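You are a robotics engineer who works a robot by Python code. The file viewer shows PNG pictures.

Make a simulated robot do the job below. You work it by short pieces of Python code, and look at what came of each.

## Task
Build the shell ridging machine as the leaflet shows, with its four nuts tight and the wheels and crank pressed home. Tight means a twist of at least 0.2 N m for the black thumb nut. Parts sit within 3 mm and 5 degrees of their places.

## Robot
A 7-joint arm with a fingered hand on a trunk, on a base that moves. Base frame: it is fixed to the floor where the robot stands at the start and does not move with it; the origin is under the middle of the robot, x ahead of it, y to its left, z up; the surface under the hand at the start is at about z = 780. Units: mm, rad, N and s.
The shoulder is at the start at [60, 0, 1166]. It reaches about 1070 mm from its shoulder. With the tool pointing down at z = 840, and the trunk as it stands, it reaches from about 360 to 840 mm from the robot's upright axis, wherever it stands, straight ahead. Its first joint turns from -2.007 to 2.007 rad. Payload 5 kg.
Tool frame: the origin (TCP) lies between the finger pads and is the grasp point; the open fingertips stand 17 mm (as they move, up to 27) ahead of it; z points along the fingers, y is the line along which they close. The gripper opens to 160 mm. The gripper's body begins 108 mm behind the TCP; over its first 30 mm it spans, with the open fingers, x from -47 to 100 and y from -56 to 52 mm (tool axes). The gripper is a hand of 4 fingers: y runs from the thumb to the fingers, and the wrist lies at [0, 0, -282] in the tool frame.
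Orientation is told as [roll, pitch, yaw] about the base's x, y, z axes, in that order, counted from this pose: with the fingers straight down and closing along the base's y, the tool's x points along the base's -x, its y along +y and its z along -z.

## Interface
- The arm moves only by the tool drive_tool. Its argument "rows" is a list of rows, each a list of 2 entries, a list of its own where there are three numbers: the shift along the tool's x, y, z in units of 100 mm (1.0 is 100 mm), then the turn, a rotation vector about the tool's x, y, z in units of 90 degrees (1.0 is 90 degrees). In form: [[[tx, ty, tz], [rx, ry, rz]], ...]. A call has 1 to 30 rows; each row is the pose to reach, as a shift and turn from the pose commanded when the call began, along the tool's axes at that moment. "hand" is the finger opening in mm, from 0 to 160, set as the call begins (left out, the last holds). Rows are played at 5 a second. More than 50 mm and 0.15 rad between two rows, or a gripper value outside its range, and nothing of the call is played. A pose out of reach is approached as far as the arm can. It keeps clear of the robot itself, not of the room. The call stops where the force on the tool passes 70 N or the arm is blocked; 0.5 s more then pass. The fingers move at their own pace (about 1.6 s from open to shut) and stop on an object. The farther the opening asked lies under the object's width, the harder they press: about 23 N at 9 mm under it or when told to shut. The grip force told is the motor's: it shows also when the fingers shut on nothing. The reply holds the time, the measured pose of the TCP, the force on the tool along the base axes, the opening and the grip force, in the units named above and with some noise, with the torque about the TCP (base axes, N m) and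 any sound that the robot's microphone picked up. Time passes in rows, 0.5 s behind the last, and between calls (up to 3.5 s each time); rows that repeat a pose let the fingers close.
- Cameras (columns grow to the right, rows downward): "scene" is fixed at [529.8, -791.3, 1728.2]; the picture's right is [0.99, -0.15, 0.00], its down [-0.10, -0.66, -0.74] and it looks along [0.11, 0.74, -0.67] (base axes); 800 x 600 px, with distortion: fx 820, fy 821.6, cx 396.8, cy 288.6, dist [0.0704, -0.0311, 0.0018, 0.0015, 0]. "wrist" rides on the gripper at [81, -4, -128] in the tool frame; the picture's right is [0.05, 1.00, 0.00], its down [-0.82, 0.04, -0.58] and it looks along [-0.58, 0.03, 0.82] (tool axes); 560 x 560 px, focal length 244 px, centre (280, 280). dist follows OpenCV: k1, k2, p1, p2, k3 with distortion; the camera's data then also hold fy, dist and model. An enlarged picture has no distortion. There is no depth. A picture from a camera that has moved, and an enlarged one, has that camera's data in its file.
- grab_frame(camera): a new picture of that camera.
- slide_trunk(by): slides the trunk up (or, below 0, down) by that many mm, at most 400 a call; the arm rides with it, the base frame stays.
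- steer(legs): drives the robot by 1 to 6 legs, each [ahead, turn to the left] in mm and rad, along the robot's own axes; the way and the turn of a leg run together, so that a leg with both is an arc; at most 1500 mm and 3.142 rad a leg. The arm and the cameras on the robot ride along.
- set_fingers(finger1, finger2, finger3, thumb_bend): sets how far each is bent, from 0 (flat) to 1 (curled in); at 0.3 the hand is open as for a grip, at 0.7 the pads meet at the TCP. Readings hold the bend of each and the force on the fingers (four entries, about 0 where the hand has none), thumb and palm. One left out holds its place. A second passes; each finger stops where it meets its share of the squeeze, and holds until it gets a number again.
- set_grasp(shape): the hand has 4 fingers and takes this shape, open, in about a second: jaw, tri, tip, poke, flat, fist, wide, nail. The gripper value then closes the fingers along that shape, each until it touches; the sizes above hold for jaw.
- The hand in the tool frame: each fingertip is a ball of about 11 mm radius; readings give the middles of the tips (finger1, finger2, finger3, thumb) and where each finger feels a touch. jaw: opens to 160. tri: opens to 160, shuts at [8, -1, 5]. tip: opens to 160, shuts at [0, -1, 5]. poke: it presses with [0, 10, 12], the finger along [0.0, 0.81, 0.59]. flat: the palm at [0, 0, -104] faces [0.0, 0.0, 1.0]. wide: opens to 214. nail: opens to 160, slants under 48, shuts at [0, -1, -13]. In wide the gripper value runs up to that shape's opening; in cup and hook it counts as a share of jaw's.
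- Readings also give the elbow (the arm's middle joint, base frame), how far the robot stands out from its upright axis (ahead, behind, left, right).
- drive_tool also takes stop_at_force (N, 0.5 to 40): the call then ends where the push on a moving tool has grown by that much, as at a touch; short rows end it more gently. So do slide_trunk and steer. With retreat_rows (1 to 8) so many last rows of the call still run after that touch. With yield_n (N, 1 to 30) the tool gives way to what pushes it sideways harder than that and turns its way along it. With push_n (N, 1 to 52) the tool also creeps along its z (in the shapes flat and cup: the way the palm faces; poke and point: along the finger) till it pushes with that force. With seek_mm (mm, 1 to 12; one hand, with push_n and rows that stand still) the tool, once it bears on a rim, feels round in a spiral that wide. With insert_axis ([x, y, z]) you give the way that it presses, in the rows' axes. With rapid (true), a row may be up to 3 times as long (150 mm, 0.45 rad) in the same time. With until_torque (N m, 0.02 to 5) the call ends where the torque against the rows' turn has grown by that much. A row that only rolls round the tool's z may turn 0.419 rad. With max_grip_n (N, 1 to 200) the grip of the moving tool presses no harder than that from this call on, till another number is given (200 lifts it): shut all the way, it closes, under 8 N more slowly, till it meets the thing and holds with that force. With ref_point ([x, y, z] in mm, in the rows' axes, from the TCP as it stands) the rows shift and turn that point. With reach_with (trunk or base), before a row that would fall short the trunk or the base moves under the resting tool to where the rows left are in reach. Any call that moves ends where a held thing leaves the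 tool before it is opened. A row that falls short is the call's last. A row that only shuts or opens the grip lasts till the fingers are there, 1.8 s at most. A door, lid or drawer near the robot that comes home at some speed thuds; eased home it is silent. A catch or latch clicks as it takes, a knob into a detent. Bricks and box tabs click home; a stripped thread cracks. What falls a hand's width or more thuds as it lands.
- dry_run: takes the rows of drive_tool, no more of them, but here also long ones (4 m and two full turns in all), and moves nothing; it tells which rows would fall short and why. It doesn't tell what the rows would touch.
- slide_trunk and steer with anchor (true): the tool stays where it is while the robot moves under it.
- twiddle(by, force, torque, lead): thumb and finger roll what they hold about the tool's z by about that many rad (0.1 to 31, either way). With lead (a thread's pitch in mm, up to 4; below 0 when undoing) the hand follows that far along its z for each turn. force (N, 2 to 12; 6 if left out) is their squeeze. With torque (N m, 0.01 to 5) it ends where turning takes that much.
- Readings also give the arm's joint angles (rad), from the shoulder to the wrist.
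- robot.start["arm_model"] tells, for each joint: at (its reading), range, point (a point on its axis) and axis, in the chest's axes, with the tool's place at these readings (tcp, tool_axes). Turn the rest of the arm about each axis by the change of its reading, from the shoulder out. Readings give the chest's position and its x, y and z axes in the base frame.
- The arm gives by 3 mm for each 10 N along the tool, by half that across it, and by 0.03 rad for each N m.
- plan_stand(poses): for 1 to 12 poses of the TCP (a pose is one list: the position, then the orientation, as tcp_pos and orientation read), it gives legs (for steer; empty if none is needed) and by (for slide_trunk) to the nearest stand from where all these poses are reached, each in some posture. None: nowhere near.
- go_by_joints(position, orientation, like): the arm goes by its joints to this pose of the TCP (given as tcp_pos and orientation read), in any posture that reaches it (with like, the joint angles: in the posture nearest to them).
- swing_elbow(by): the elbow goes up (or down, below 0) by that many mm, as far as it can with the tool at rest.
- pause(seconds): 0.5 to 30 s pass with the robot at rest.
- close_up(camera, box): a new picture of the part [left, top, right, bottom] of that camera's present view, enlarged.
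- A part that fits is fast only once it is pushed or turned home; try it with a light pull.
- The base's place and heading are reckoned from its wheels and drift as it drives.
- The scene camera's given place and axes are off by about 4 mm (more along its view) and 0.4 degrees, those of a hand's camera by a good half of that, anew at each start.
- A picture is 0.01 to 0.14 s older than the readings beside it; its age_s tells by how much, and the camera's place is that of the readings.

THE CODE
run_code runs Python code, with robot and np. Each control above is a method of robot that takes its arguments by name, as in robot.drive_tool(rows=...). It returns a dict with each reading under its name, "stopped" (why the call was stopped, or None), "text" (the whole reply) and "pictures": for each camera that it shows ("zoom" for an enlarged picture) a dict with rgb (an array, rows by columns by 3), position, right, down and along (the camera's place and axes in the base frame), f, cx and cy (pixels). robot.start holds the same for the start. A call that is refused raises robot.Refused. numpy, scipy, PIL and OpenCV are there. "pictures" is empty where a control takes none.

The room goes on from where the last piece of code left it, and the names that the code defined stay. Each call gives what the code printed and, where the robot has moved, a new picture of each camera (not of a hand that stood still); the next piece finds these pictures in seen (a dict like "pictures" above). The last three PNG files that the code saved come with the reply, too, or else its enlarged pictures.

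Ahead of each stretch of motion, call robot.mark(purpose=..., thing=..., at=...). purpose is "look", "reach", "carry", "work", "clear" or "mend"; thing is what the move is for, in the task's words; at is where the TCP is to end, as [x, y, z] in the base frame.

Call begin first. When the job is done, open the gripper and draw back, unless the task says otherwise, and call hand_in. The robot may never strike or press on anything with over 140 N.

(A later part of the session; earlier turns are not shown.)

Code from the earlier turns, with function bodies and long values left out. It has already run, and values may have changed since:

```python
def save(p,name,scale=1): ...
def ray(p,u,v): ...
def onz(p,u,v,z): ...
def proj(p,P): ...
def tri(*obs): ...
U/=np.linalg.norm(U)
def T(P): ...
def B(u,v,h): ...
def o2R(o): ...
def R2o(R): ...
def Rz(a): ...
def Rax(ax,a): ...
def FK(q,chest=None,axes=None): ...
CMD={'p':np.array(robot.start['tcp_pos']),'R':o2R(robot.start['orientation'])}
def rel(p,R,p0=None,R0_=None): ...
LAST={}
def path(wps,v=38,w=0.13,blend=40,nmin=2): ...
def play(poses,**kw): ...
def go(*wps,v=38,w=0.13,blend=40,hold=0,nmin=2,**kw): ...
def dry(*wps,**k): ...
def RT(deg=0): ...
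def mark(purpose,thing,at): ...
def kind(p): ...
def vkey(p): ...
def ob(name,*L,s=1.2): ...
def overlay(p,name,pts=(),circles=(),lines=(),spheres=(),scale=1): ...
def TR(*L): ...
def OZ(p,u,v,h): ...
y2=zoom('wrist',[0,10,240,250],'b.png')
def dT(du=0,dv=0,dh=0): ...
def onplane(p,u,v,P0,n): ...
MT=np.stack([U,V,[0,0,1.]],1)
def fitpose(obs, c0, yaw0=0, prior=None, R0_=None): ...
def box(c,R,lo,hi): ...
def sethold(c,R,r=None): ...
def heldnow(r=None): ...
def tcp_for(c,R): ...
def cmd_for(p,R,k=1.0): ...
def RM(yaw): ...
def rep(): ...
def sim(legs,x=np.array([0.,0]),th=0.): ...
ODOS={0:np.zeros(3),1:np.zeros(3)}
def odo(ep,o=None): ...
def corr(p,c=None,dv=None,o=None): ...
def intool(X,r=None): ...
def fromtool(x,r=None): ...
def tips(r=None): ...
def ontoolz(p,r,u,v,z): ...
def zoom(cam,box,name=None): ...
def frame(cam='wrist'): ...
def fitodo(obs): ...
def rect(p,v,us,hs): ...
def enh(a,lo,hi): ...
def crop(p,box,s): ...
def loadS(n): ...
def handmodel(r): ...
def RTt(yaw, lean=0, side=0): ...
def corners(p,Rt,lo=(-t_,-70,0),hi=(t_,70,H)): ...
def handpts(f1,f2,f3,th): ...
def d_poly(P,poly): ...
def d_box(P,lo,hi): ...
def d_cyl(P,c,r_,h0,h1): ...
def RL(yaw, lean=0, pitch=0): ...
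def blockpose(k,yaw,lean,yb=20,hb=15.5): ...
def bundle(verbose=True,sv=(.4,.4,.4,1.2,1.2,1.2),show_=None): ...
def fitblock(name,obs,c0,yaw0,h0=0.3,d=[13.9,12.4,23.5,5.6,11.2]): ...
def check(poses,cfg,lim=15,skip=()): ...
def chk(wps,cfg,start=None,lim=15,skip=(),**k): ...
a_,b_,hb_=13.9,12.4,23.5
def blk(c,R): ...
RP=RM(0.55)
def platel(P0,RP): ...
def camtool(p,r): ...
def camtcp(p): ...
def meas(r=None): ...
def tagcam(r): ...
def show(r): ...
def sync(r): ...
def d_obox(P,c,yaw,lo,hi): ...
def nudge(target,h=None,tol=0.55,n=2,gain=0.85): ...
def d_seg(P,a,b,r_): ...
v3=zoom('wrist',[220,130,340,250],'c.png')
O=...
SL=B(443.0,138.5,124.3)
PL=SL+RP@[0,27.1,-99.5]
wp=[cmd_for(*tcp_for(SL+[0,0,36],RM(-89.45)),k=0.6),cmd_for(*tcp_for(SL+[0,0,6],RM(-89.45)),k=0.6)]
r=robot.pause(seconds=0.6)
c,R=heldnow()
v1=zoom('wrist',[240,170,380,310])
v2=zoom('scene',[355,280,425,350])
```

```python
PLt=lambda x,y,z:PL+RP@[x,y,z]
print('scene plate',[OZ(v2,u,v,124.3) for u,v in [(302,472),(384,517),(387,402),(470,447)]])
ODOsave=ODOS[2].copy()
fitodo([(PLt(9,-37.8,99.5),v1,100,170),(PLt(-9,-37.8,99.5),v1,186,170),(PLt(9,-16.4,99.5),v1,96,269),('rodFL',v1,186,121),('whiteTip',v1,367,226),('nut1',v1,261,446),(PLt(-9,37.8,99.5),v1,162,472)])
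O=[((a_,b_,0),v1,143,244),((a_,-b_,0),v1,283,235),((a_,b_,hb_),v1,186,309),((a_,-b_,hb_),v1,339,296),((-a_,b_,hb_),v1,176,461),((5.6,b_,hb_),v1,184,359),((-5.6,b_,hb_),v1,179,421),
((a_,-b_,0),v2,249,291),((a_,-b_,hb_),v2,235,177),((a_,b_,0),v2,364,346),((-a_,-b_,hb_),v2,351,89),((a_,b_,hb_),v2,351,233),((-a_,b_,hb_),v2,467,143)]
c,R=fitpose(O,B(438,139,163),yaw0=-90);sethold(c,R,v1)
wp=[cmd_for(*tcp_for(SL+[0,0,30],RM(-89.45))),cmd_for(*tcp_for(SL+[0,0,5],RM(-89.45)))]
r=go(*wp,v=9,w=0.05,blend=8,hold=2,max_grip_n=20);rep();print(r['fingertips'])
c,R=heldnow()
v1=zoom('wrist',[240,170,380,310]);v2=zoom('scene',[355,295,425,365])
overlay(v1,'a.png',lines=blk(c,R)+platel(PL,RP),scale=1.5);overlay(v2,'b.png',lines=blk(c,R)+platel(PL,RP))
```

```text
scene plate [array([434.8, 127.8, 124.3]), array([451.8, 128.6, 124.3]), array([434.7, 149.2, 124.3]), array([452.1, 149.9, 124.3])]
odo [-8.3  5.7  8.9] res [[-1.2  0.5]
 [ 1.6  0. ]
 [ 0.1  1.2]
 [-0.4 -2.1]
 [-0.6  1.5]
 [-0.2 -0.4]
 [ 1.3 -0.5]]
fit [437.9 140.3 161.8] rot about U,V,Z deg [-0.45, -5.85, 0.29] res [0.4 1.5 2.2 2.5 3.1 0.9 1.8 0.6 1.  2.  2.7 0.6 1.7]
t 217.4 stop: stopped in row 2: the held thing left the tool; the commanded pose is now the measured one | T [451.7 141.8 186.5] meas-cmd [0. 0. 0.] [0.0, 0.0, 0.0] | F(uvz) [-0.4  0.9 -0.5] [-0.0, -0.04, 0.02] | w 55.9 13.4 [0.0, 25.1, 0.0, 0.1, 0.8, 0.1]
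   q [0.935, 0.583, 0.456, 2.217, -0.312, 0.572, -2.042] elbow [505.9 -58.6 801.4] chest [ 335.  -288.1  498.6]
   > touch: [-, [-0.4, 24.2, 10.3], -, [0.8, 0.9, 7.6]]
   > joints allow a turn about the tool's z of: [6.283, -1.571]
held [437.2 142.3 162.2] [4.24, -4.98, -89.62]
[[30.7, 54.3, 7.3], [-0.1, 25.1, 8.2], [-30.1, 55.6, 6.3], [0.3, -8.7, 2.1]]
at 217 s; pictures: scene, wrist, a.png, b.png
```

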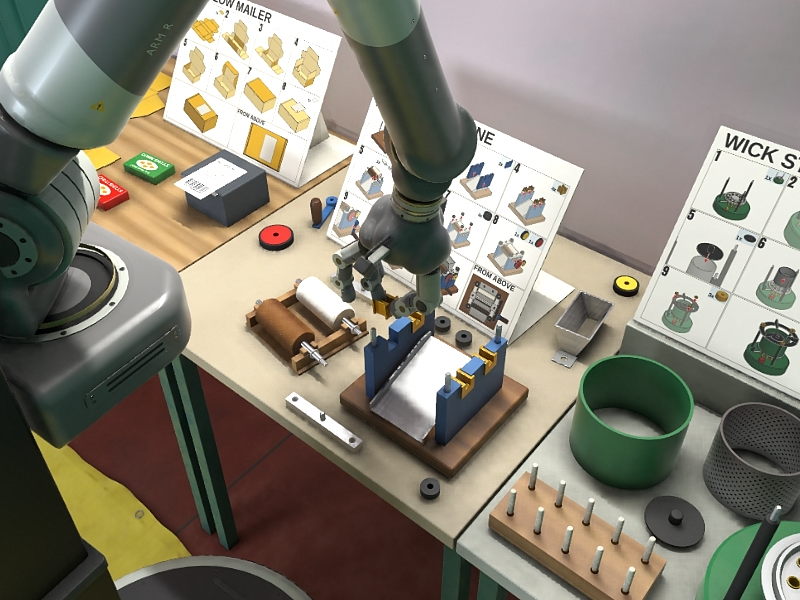

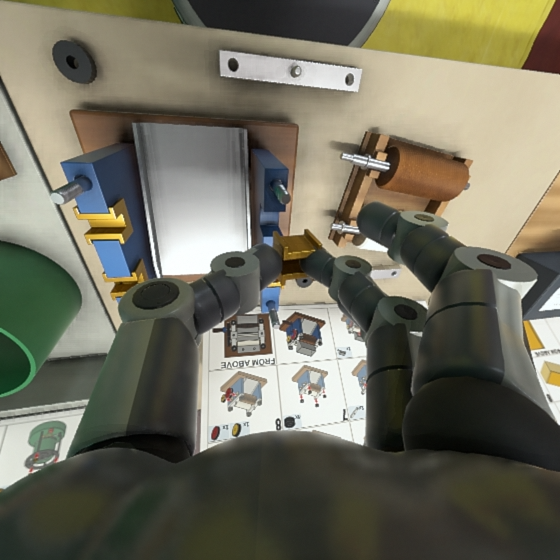

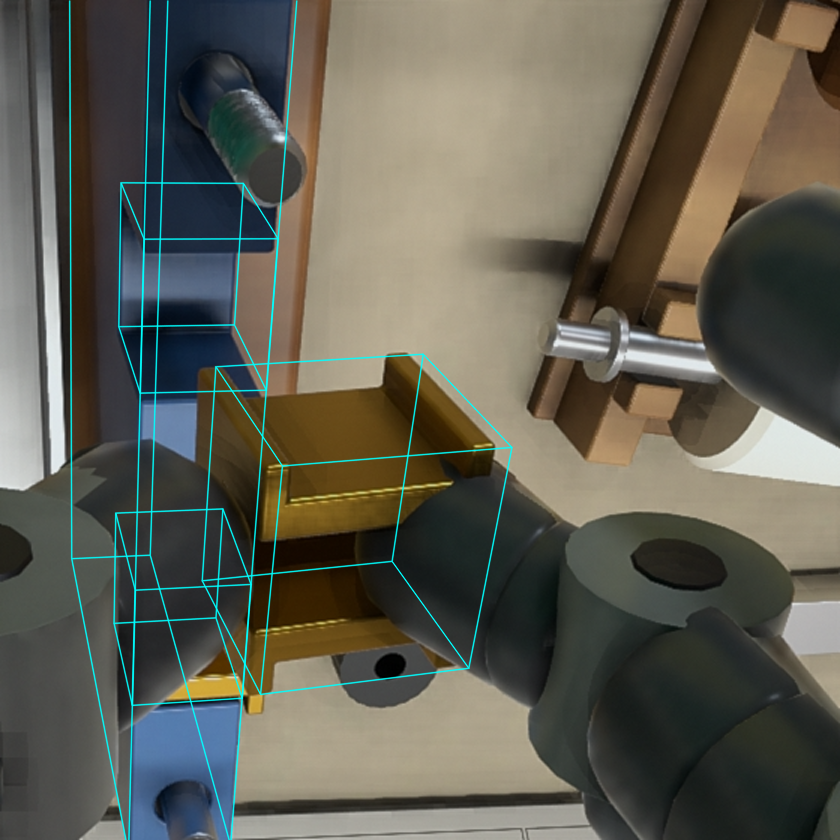

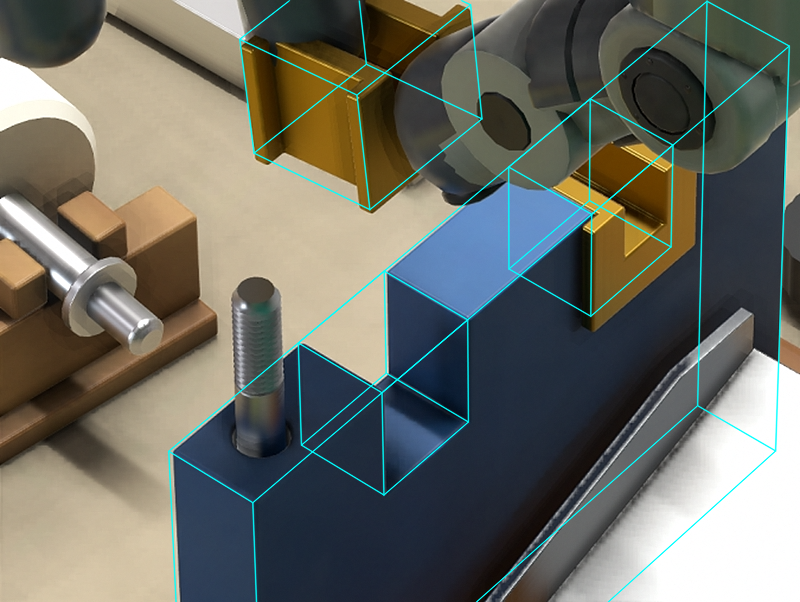

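```python
mark('mend','brass block',B(458,139,120))
r=robot.set_fingers(finger2=0.635,thumb_bend=0.745);sync(r);show(r);print(r['fingertips'],r['bend'])
v1=zoom('wrist',[240,170,380,310],'a.png');v2=zoom('scene',[355,280,425,350],'b.png')
```

```text
t 218.7 stop: None | T [452.1 141.7 186.4] meas-cmd [0. 0. 0.] [0.0, 0.0, 0.0] | F(uvz) [ 0.7  0.3 -0.8] [0.03, -0.01, 0.06] | w 52.7 12.8 [0.1, 24.9, 0.0, 0.0, 0.6, 0.0]
   q [0.935, 0.583, 0.456, 2.217, -0.312, 0.571, -2.042] elbow [505.9 -58.6 801.4] chest [ 335.5 -288.1  498.6]
   > mean force: [-0.15, 0.01, -0.94]
   > touch: [-, [0.4, 28.1, 8.7], -, [-0.3, 4.4, 6.3]]
[[30.7, 54.3, 7.3], [0.0, 28.4, 7.7], [-30.1, 55.6, 6.3], [-0.1, -5.8, 1.0]] [0.48, 0.61, 0.48, 0.73]
at 219 s; pictures: scene, wrist, a.png, b.png
```

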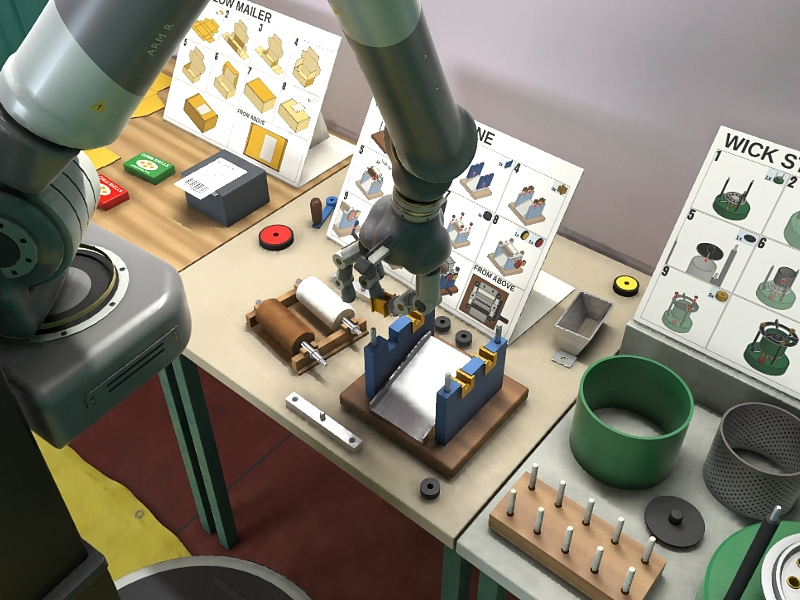

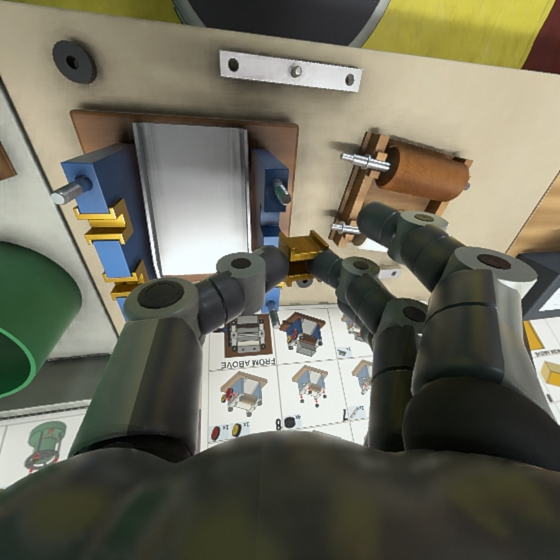

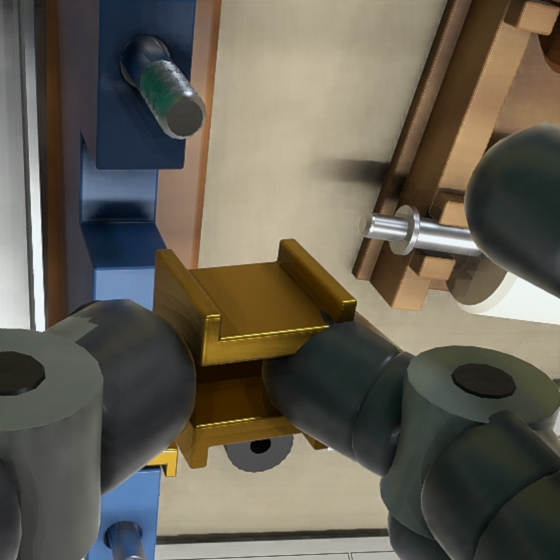

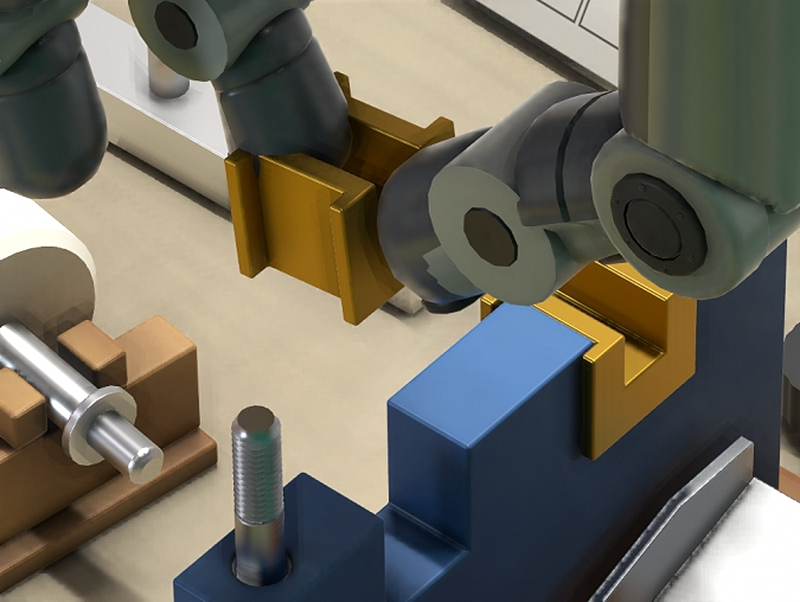

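```python
r=play([(CMD['p'],CMD['R'])]*2,max_grip_n=45);print(r['fingertips'])
r=robot.set_fingers(finger2=0.625,thumb_bend=0.735);show(r);print(r['fingertips'],r['bend'])
v1=zoom('wrist',[240,170,380,310],'a.png');v2=zoom('scene',[355,280,425,350],'b.png')
```

```text
t 219.6 stop: None | T [452.1 141.7 186.4] meas-cmd [0. 0. 0.] [0.0, 0.0, 0.0] | F(uvz) [-0.5 -0.5 -1.1] [0.02, -0.04, 0.0] | w 51.4 12.9 [0.0, 25.2, 0.0, 0.0, 0.6, 0.1]
   q [0.935, 0.583, 0.456, 2.217, -0.312, 0.572, -2.042] elbow [505.9 -58.6 801.4] chest [ 335.5 -288.1  498.6]
   > mean force: [0.14, -0.02, -1.13]
   > touch: [-, [-0.1, 27.2, 9.1], -, [-0.1, 5.8, 0.7]]
   > joints allow a turn about the tool's z of: [6.283, -1.571]
[[30.7, 54.3, 7.3], [-0.4, 29.4, 8.2], [-30.1, 55.6, 6.3], [-0.5, -3.8, -3.1]]
t 220.7 stop: None | T [452.1 141.7 186.4] meas-cmd [-0. -0.  0.] [-0.0, 0.01, -0.0] | F(uvz) [-0.6  0.1 -0.4] [0.01, -0.03, 0.02] | w 59.4 14.1 [0.0, 25.6, 0.1, 0.0, 2.0, 0.0]
   q [0.935, 0.583, 0.456, 2.217, -0.312, 0.572, -2.042] elbow [505.9 -58.6 801.4] chest [ 335.5 -288.1  498.6]
   > mean force: [-0.09, -0.02, -0.9]
   > touch: [-, [0.2, 23.0, 6.8], -, [-0.5, -2.5, 6.8]]
[[30.7, 54.3, 7.3], [0.1, 23.0, 4.5], [-30.1, 55.6, 6.3], [-0.2, -13.3, 2.4]] [0.48, 0.64, 0.48, 0.69]
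at 221 s; pictures: scene, wrist, a.png, b.png
```

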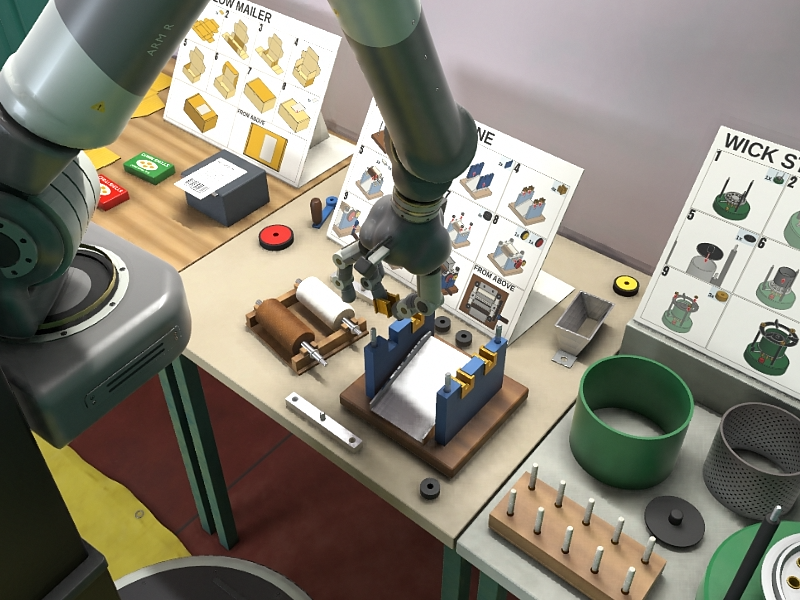

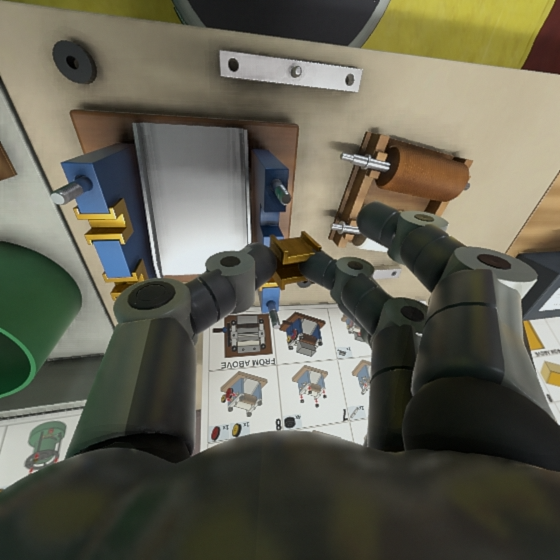

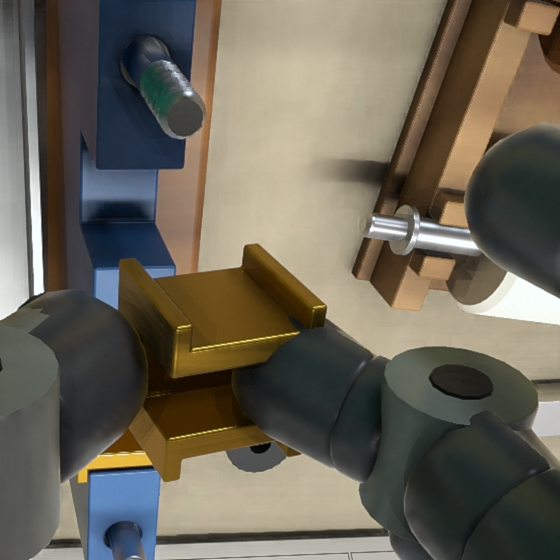

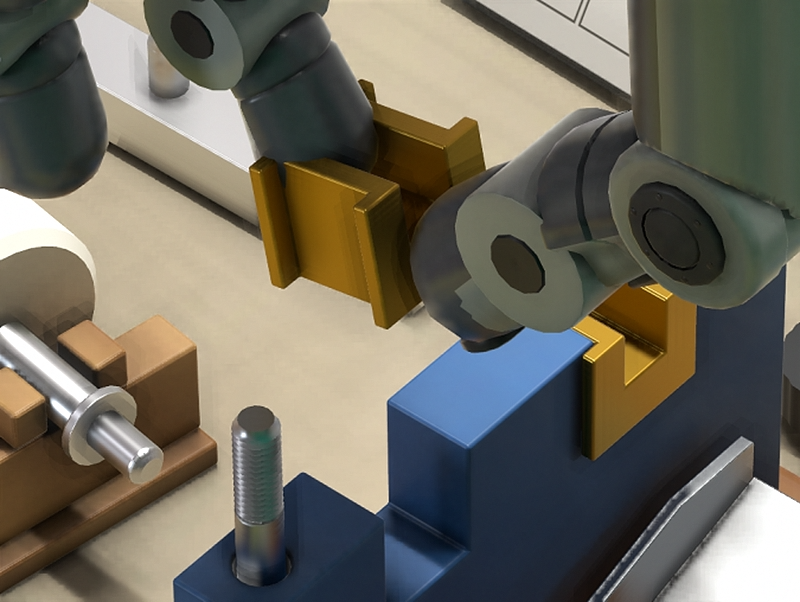

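```python
r=robot.set_fingers(thumb_bend=0.64);show(r);print(r['fingertips'],r['bend'])
v0=zoom('wrist',[240,170,380,310],'c.png')
r=robot.pause(seconds=0.6);show(r);print(r['fingertips'],r['bend'])
v1=zoom('wrist',[240,170,380,310],'a.png');v2=zoom('scene',[355,280,425,350],'b.png')
```

```text
t 221.8 stop: None | T [452.1 141.8 186.4] meas-cmd [-0.   0.1 -0. ] [-0.0, -0.01, 0.0] | F(uvz) [-0.1  0.3 -1.2] [-0.01, -0.02, 0.01] | w 68.5 12.8 [0.0, 25.3, 0.0, 0.0, 0.0, 0.0]
   q [0.935, 0.583, 0.456, 2.217, -0.312, 0.571, -2.042] elbow [503.5 -58.8 798.9] chest [ 335.5 -288.1  498.6]
   > mean force: [-0.03, 0.06, -1.01]
   > touch: [-, [0.5, 34.4, 8.4], -, -]
[[30.7, 54.3, 7.3], [-0.2, 35.3, 7.9], [-30.1, 55.6, 6.3], [0.0, -23.0, 2.8]] [0.48, 0.57, 0.48, 0.64]
t 222.4 stop: None | T [452.1 141.7 186.4] meas-cmd [ 0.  0. -0.] [0.0, -0.01, -0.0] | F(uvz) [ 0.3 -0.7 -1.2] [-0.0, -0.05, -0.01] | w 68.4 12.5 [0.1, 25.5, 0.0, 0.1, 0.0, 0.0]
   q [0.935, 0.583, 0.456, 2.217, -0.312, 0.571, -2.042] elbow [504.  -55.9 805.4] chest [ 335.5 -288.1  498.6]
   > mean force: [0.12, 0.35, -1.04]
   > touch: [-, [-0.4, 34.7, 9.4], -, -]
[[30.7, 54.3, 7.3], [-0.2, 35.3, 7.9], [-30.1, 55.6, 6.3], [0.0, -23.0, 2.8]] [0.48, 0.57, 0.48, 0.64]
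at 222 s; pictures: scene, wrist, c.png, a.png, b.png
```

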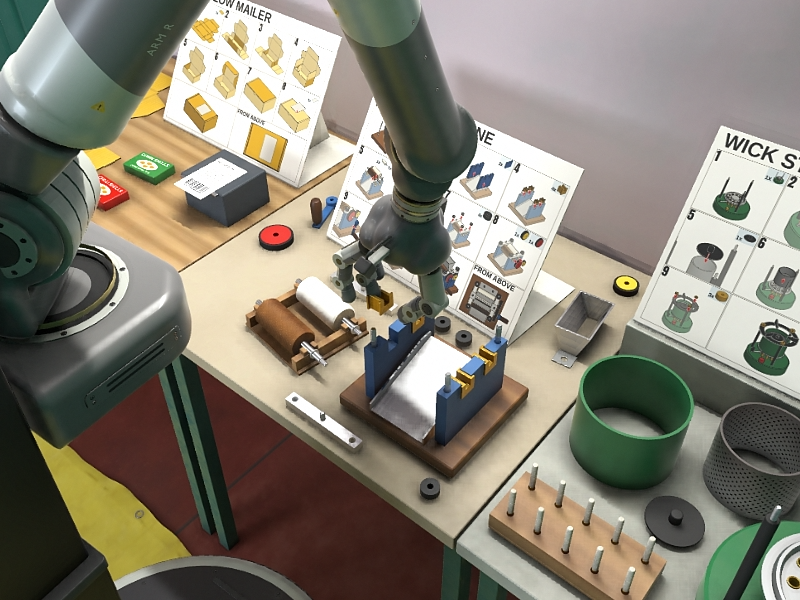

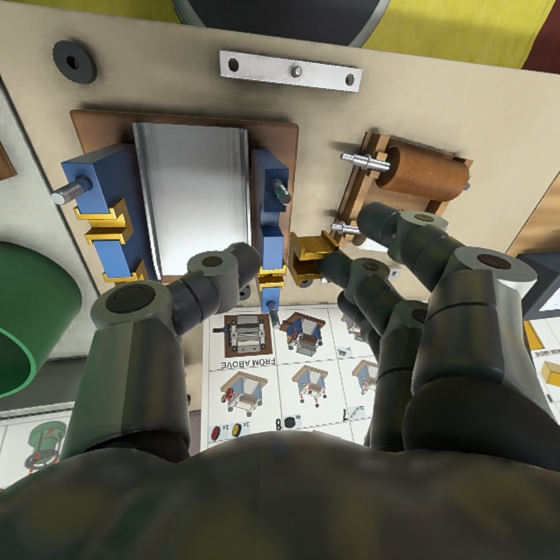

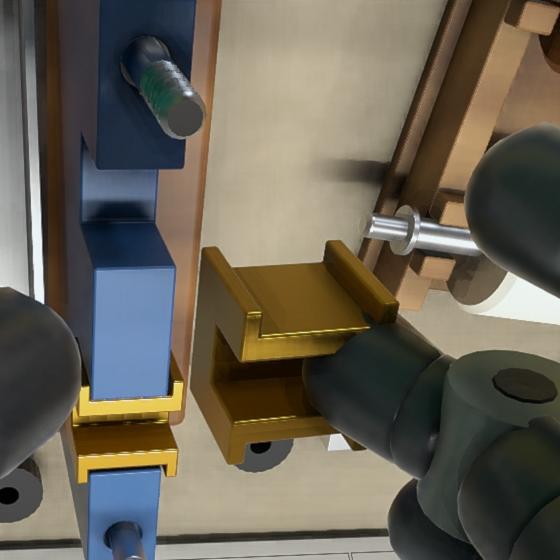

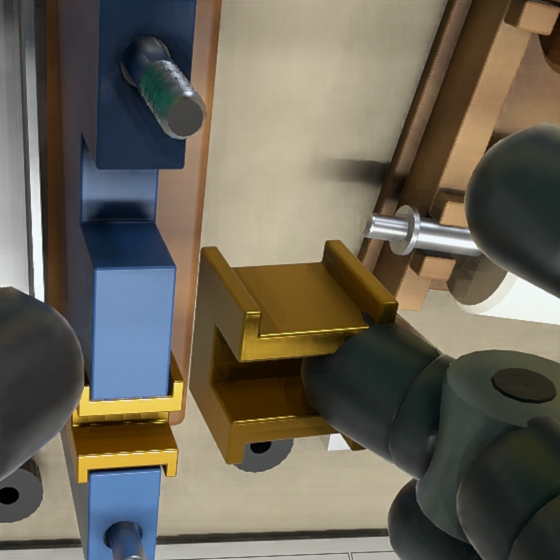

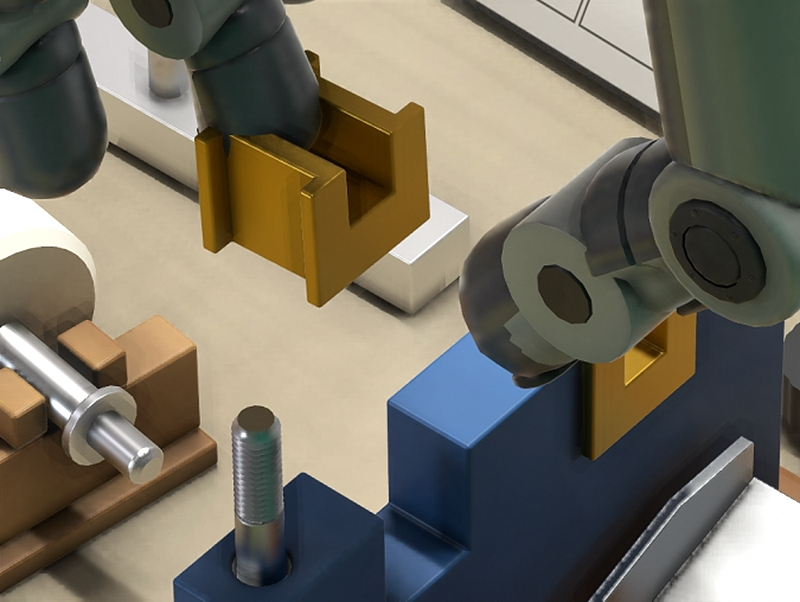

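```python
fitodo([(PLt(9,-37.8,99.5),v1,98,169),(PLt(-9,-37.8,99.5),v1,184,169),(PLt(9,-16.4,99.5),v1,94,267),(PLt(-9,-16.4,99.5),v1,175,266),('rodFL',v1,184,119),('whiteTip',v1,365,225),('nut1',v1,259,447),(PLt(-9,37.8,99.5),v1,160,471)])
O=[((a_,b_,0),v1,201,248),((a_,-b_,0),v1,338,239),((a_,b_,hb_),v1,245,313),((a_,-b_,hb_),v1,399,301),((-a_,b_,hb_),v1,227,463),((5.6,b_,hb_),v1,240,362),((-5.6,b_,hb_),v1,233,423),((-a_,b_,0),v1,193,392),
((a_,-b_,0),v2,204,248),((a_,-b_,hb_),v2,194,135),((a_,b_,0),v2,319,308),((-a_,-b_,hb_),v2,308,49),((a_,b_,hb_),v2,310,196),((-a_,b_,hb_),v2,424,105),((-a_,b_,0),v2,431,217)]
c,R=fitpose(O,B(430,139,166),yaw0=-90);sethold(c,R,v1)
SL=B(443.2,138.8,124.3)
wp=[cmd_for(*tcp_for(SL+[0,0,36],RM(-89.45))),cmd_for(*tcp_for(SL+[0,0,5],RM(-89.45)))]
mark('carry','brass block',wp[1][0]-[0,0,29])
r=go(*wp,v=9,w=0.05,blend=8,hold=2);rep();print(r['fingertips'])
c,R=heldnow()
v1=zoom('wrist',[250,170,390,310]);v2=zoom('scene',[355,295,425,365])
overlay(v1,'a.png',lines=blk(c,R)+platel(PL,RP),scale=1.5);overlay(v2,'b.png',lines=blk(c,R)+platel(PL,RP))
```

```text
odo [-10.1   4.8  11.8] res [[-1.4 -0. ]
 [ 1.4 -0.2]
 [-0.3  1.7]
 [ 2.4  0.9]
 [-0.8 -1.9]
 [-0.5  2.6]
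 [-0.4 -1.4]
 [ 0.7 -0.4]]
fit [428.2 140.2 165.2] rot about U,V,Z deg [0.18, -3.4, 0.73] res [0.9 2.7 0.9 2.9 4.5 1.2 2.3 5.9 1.5 3.9 1.4 3.2 2.1 1.8 0.3]
t 224.5 stop: None | T [468.5 138.1 151.4] meas-cmd [ 0.4 -0.6  2.3] [-0.05, 0.11, -0.13] | F(uvz) [-0.   0.4 -0.9] [0.02, -0.04, 0.0] | w 68.4 12.5 [0.0, 25.2, 0.0, 0.0, 0.0, 0.0]
   q [0.998, 0.712, 0.449, 2.154, -0.316, 0.557, -2.114] elbow [545.3 -49.3 766.6] chest [ 335.4 -288.2  498.6]
   > mean force: [-0.09, -0.37, -1.14]
   > touch: [-, [0.1, 35.0, 8.4], -, -]
   > joints allow a turn about the tool's z of: [6.283, -1.396]
held [443.5 138.2 131.7] [-0.14, 0.05, -89.57]
[[30.7, 54.3, 7.3], [-0.2, 35.3, 7.9], [-30.1, 55.6, 6.3], [0.0, -23.0, 2.8]]
at 225 s; pictures: scene, wrist, a.png, b.png
```

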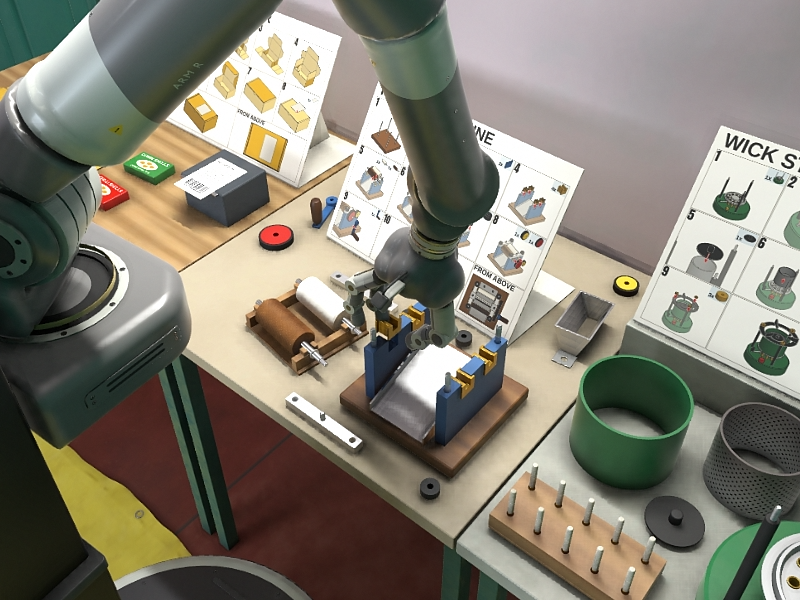

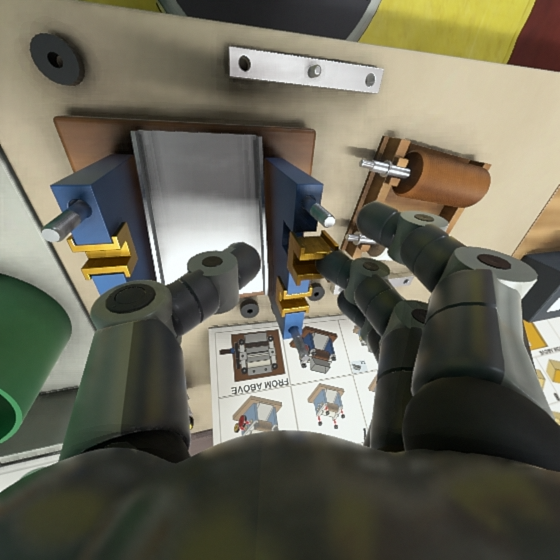

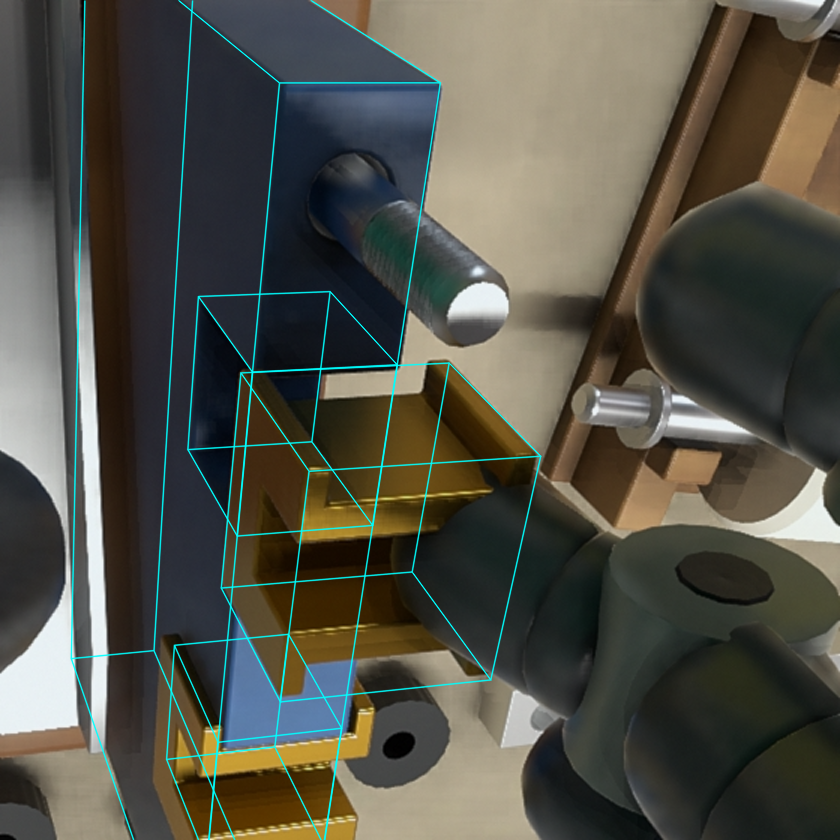

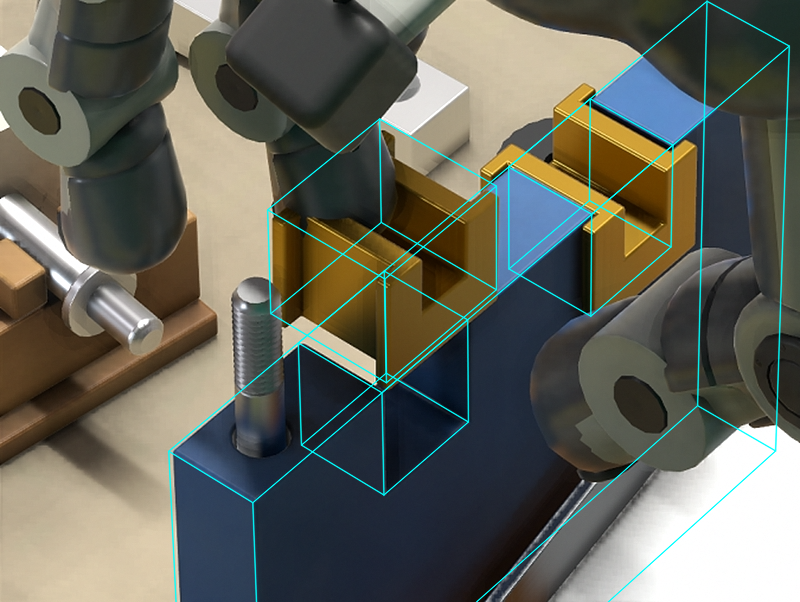

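```python
r=go((dT(-0.2,0.3,-2),None),(dT(-0.2,0.3,-31),None),v=3.5,blend=0.5,stop_at_force=5);rep();print(r['fingertips'])
v1=zoom('wrist',[250,170,390,310],'a.png');v2=zoom('scene',[355,300,425,370],'b.png')
```

```text
t 227.0 stop: None | T [467.5 138.8 120.9] meas-cmd [-0.4 -0.2  2.8] [-0.03, 0.29, -0.16] | F(uvz) [ 1.1 -0.1  2.1] [0.02, 0.08, 0.02] | w 68.4 14.2 [0.0, 27.3, 0.0, 0.1, 0.1, 0.0]
   q [0.972, 0.784, 0.415, 2.136, -0.328, 0.494, -2.087] elbow [555.2 -28.2 746.9] chest [ 335.5 -288.4  498.6]
   > touch: [-, [-0.4, 34.8, 8.3], -, -]
   > joints allow a turn about the tool's z of: [6.283, -1.396]
held [442.5 139.  101.2] [-0.26, 0.21, -89.6]
[[30.7, 54.3, 7.3], [-0.2, 35.3, 7.9], [-30.1, 55.6, 6.3], [0.0, -23.0, 2.8]]
at 227 s; pictures: scene, wrist, a.png, b.png
```

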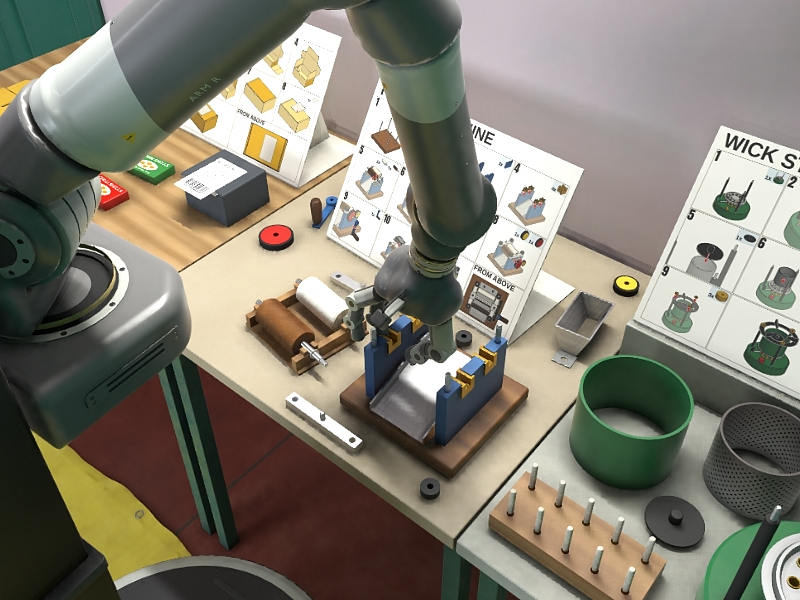

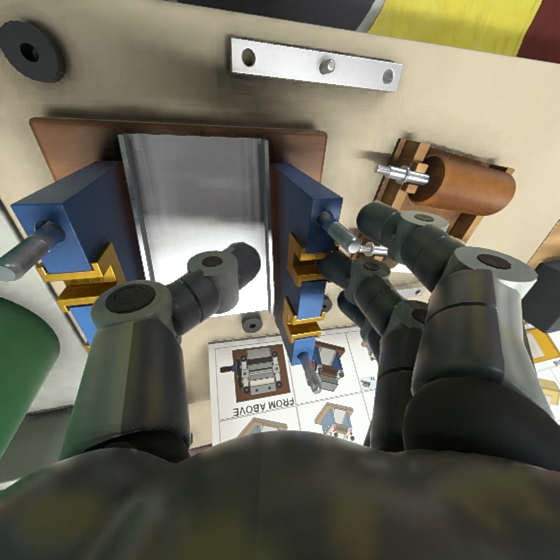

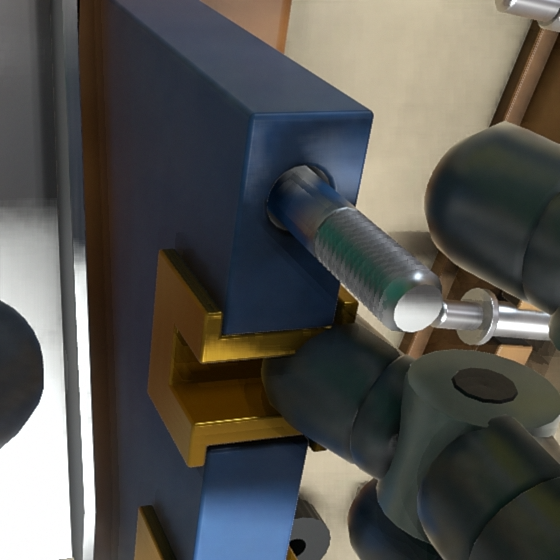

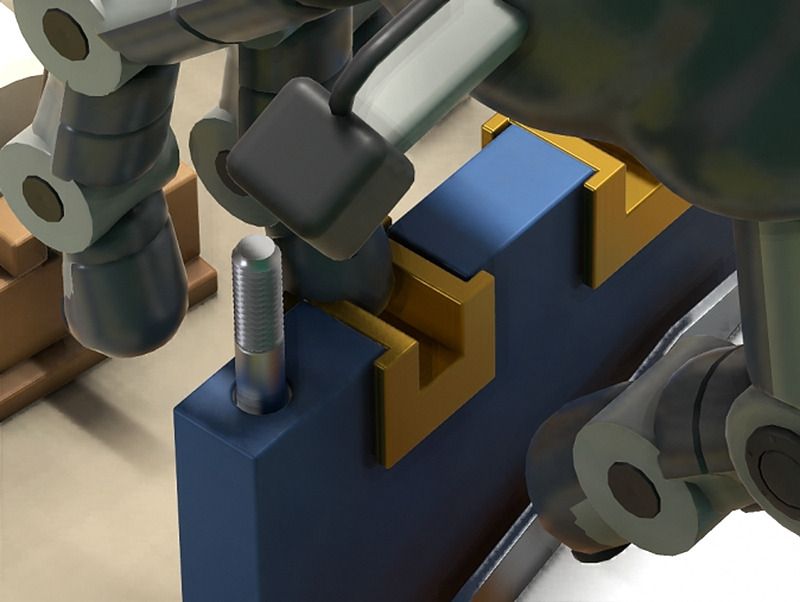

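```python
mark('clear','brass block',dT(-20,0,2))
r=go((dT(-20,0,1),None),v=3,stop_at_force=13);print(r['fingertips'])
v1=zoom('wrist',[230,170,390,330],'a.png');v2=zoom('scene',[345,290,515,450],'b.png')
```

```text
t 229.3 stop: None | T [451.1 138.7 121.7] meas-cmd [ 3.2 -0.3  2.6] [0.14, 0.25, -0.21] | F(uvz) [4.7 0.5 0.4] [0.03, 0.04, -0.02] | w 68.4 12.6 [0.1, 25.2, 0.1, 0.1, 0.0, 0.0]
   q [0.942, 0.775, 0.417, 2.164, -0.316, 0.464, -2.047] elbow [548.9 -24.6 750.1] chest [ 335.9 -288.2  498.5]
   > touch: [-, [0.2, 20.6, 5.0], -, -]
   > joints allow a turn about the tool's z of: [6.283, -1.571]
[[30.7, 54.3, 7.3], [-0.4, 21.0, 3.3], [-30.1, 55.6, 6.3], [0.0, -23.0, 2.8]]
at 229 s; pictures: scene, wrist, a.png, b.png
```

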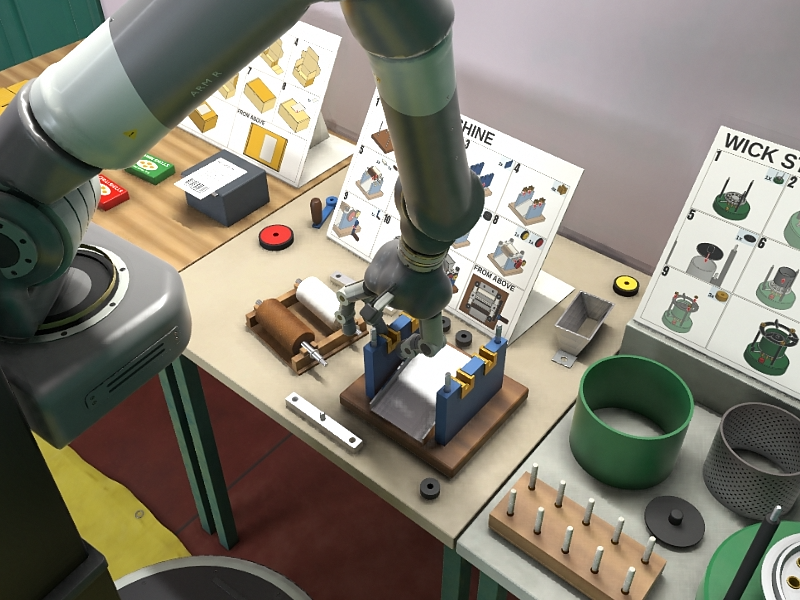

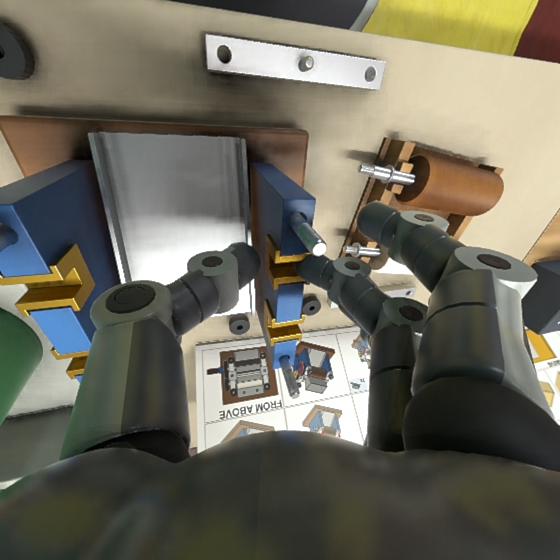

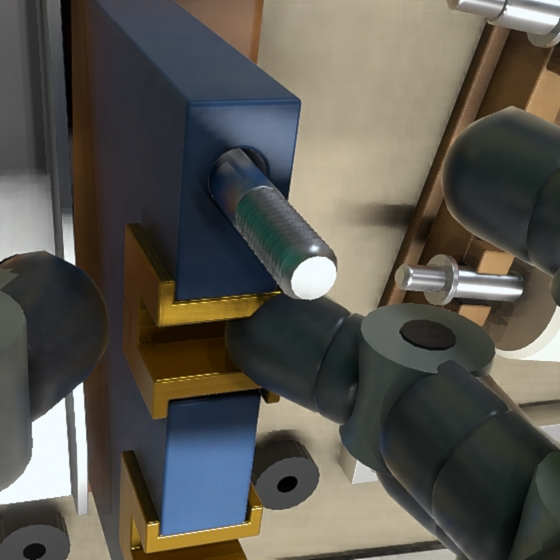

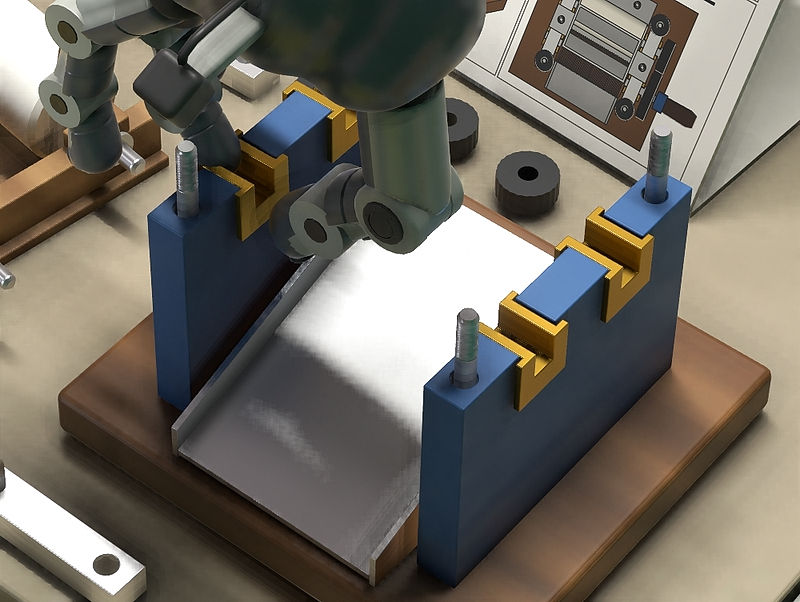

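```python
mark('mend','brass block',CMD['p'])
ctr=tips()[1];print(T(ctr))
def about(ctr,ax,deg,shift=np.zeros(3)):
    Q=Rax(ax,np.radians(deg));return ctr+Q@(CMD['p']-ctr)+shift,Q@CMD['R']
ps=[about(ctr,[0,0,1],d,-s*U) for d,s in [(4,0),(9,0.5),(14,1),(10,1),(3,1.5),(-4,2),(-10,2.5),(-14,3),(-10,3),(-5,3),(0,3)]]
print(check(ps,(54,21,55,-23),skip=()))
r=play(ps);print(r['fingertips'])
v1=zoom('wrist',[230,170,390,330],'a.png');v2=zoom('scene',[345,290,515,450],'b.png')
```

```text
[430.  138.8 123.7]
clear: {'plateL': (-2.6, 'f2', [448.0, 140.0, 119.0]), 'rodFL': (14.3, 'thumb', [444.0, 135.0, 119.0])}
-2.6
t 232.0 stop: None | T [445.4 138.9 120. ] meas-cmd [ 0.5 -0.1  1. ] [0.01, 0.17, -0.13] | F(uvz) [ 1.7 -1.1 -0.6] [0.01, 0.0, 0.02] | w 67.6 0.8 [0.1, 0.6, 0.1, 0.0, 1.1, 0.0]
   q [0.935, 0.78, 0.424, 2.166, -0.332, 0.456, -2.019] elbow [545.5 -25.  746. ] chest [ 335.5 -288.3  498.5]
   > touch: [-, [-3.4, 16.2, 2.5], -, [-0.3, -11.1, 5.0]]
   > joints allow a turn about the tool's z of: [6.283, -1.571]
[[30.7, 54.3, 7.3], [0.2, 24.1, 5.6], [-30.1, 55.6, 6.3], [0.1, -21.7, 2.5]]
at 232 s; pictures: scene, wrist, a.png, b.png
```

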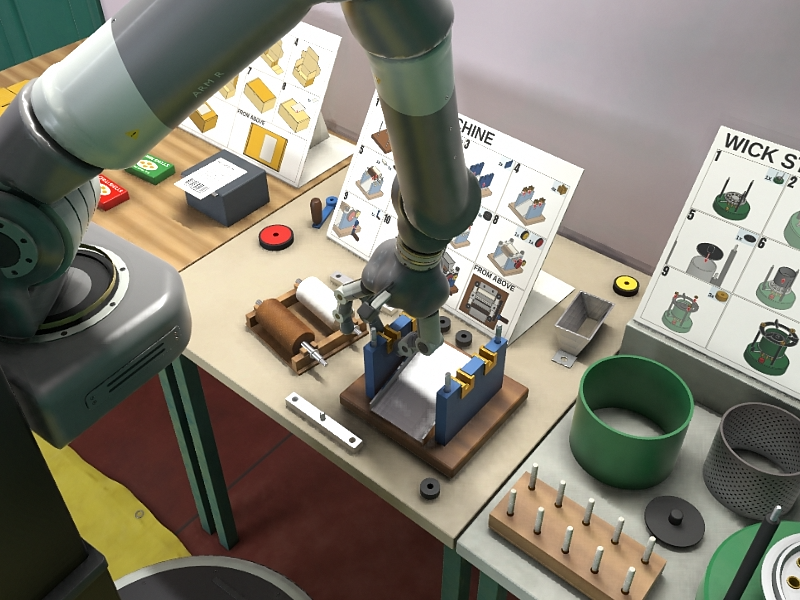

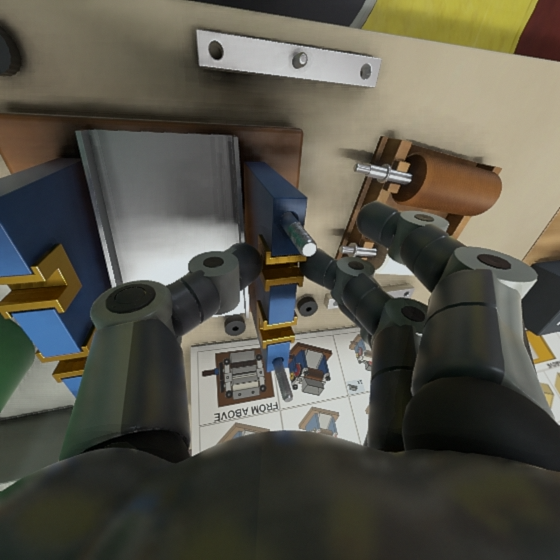

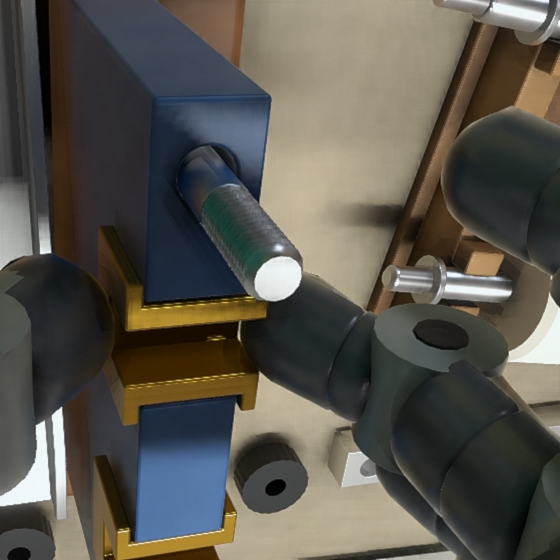

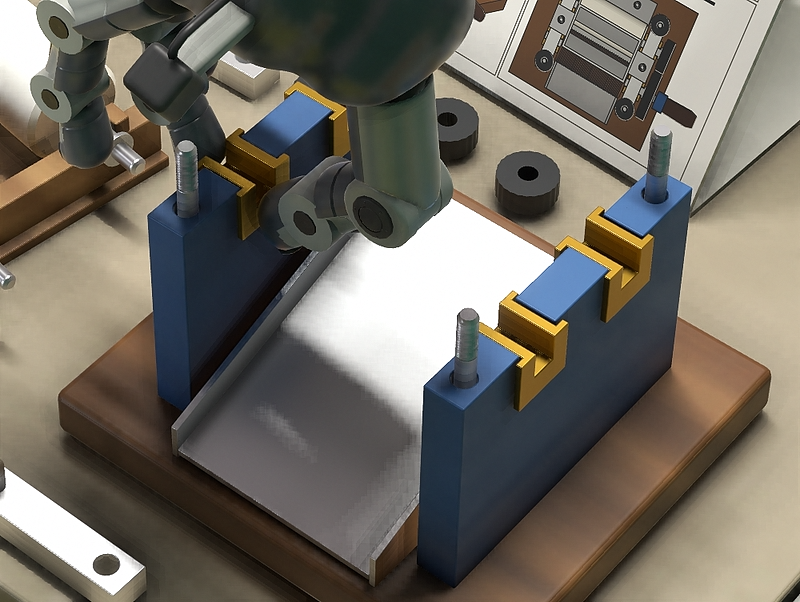

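```python
ODOS[2]=np.array([-9.6,5.2,8.5]);sync(LAST)
ro=zoom('scene',[240,270,380,380],'a.png')
ro2=zoom('wrist',[340,120,520,300],'b.png')
save(y2,'c.png',1.5)
```

```text
at 232 s; pictures: a.png, b.png, c.png
```

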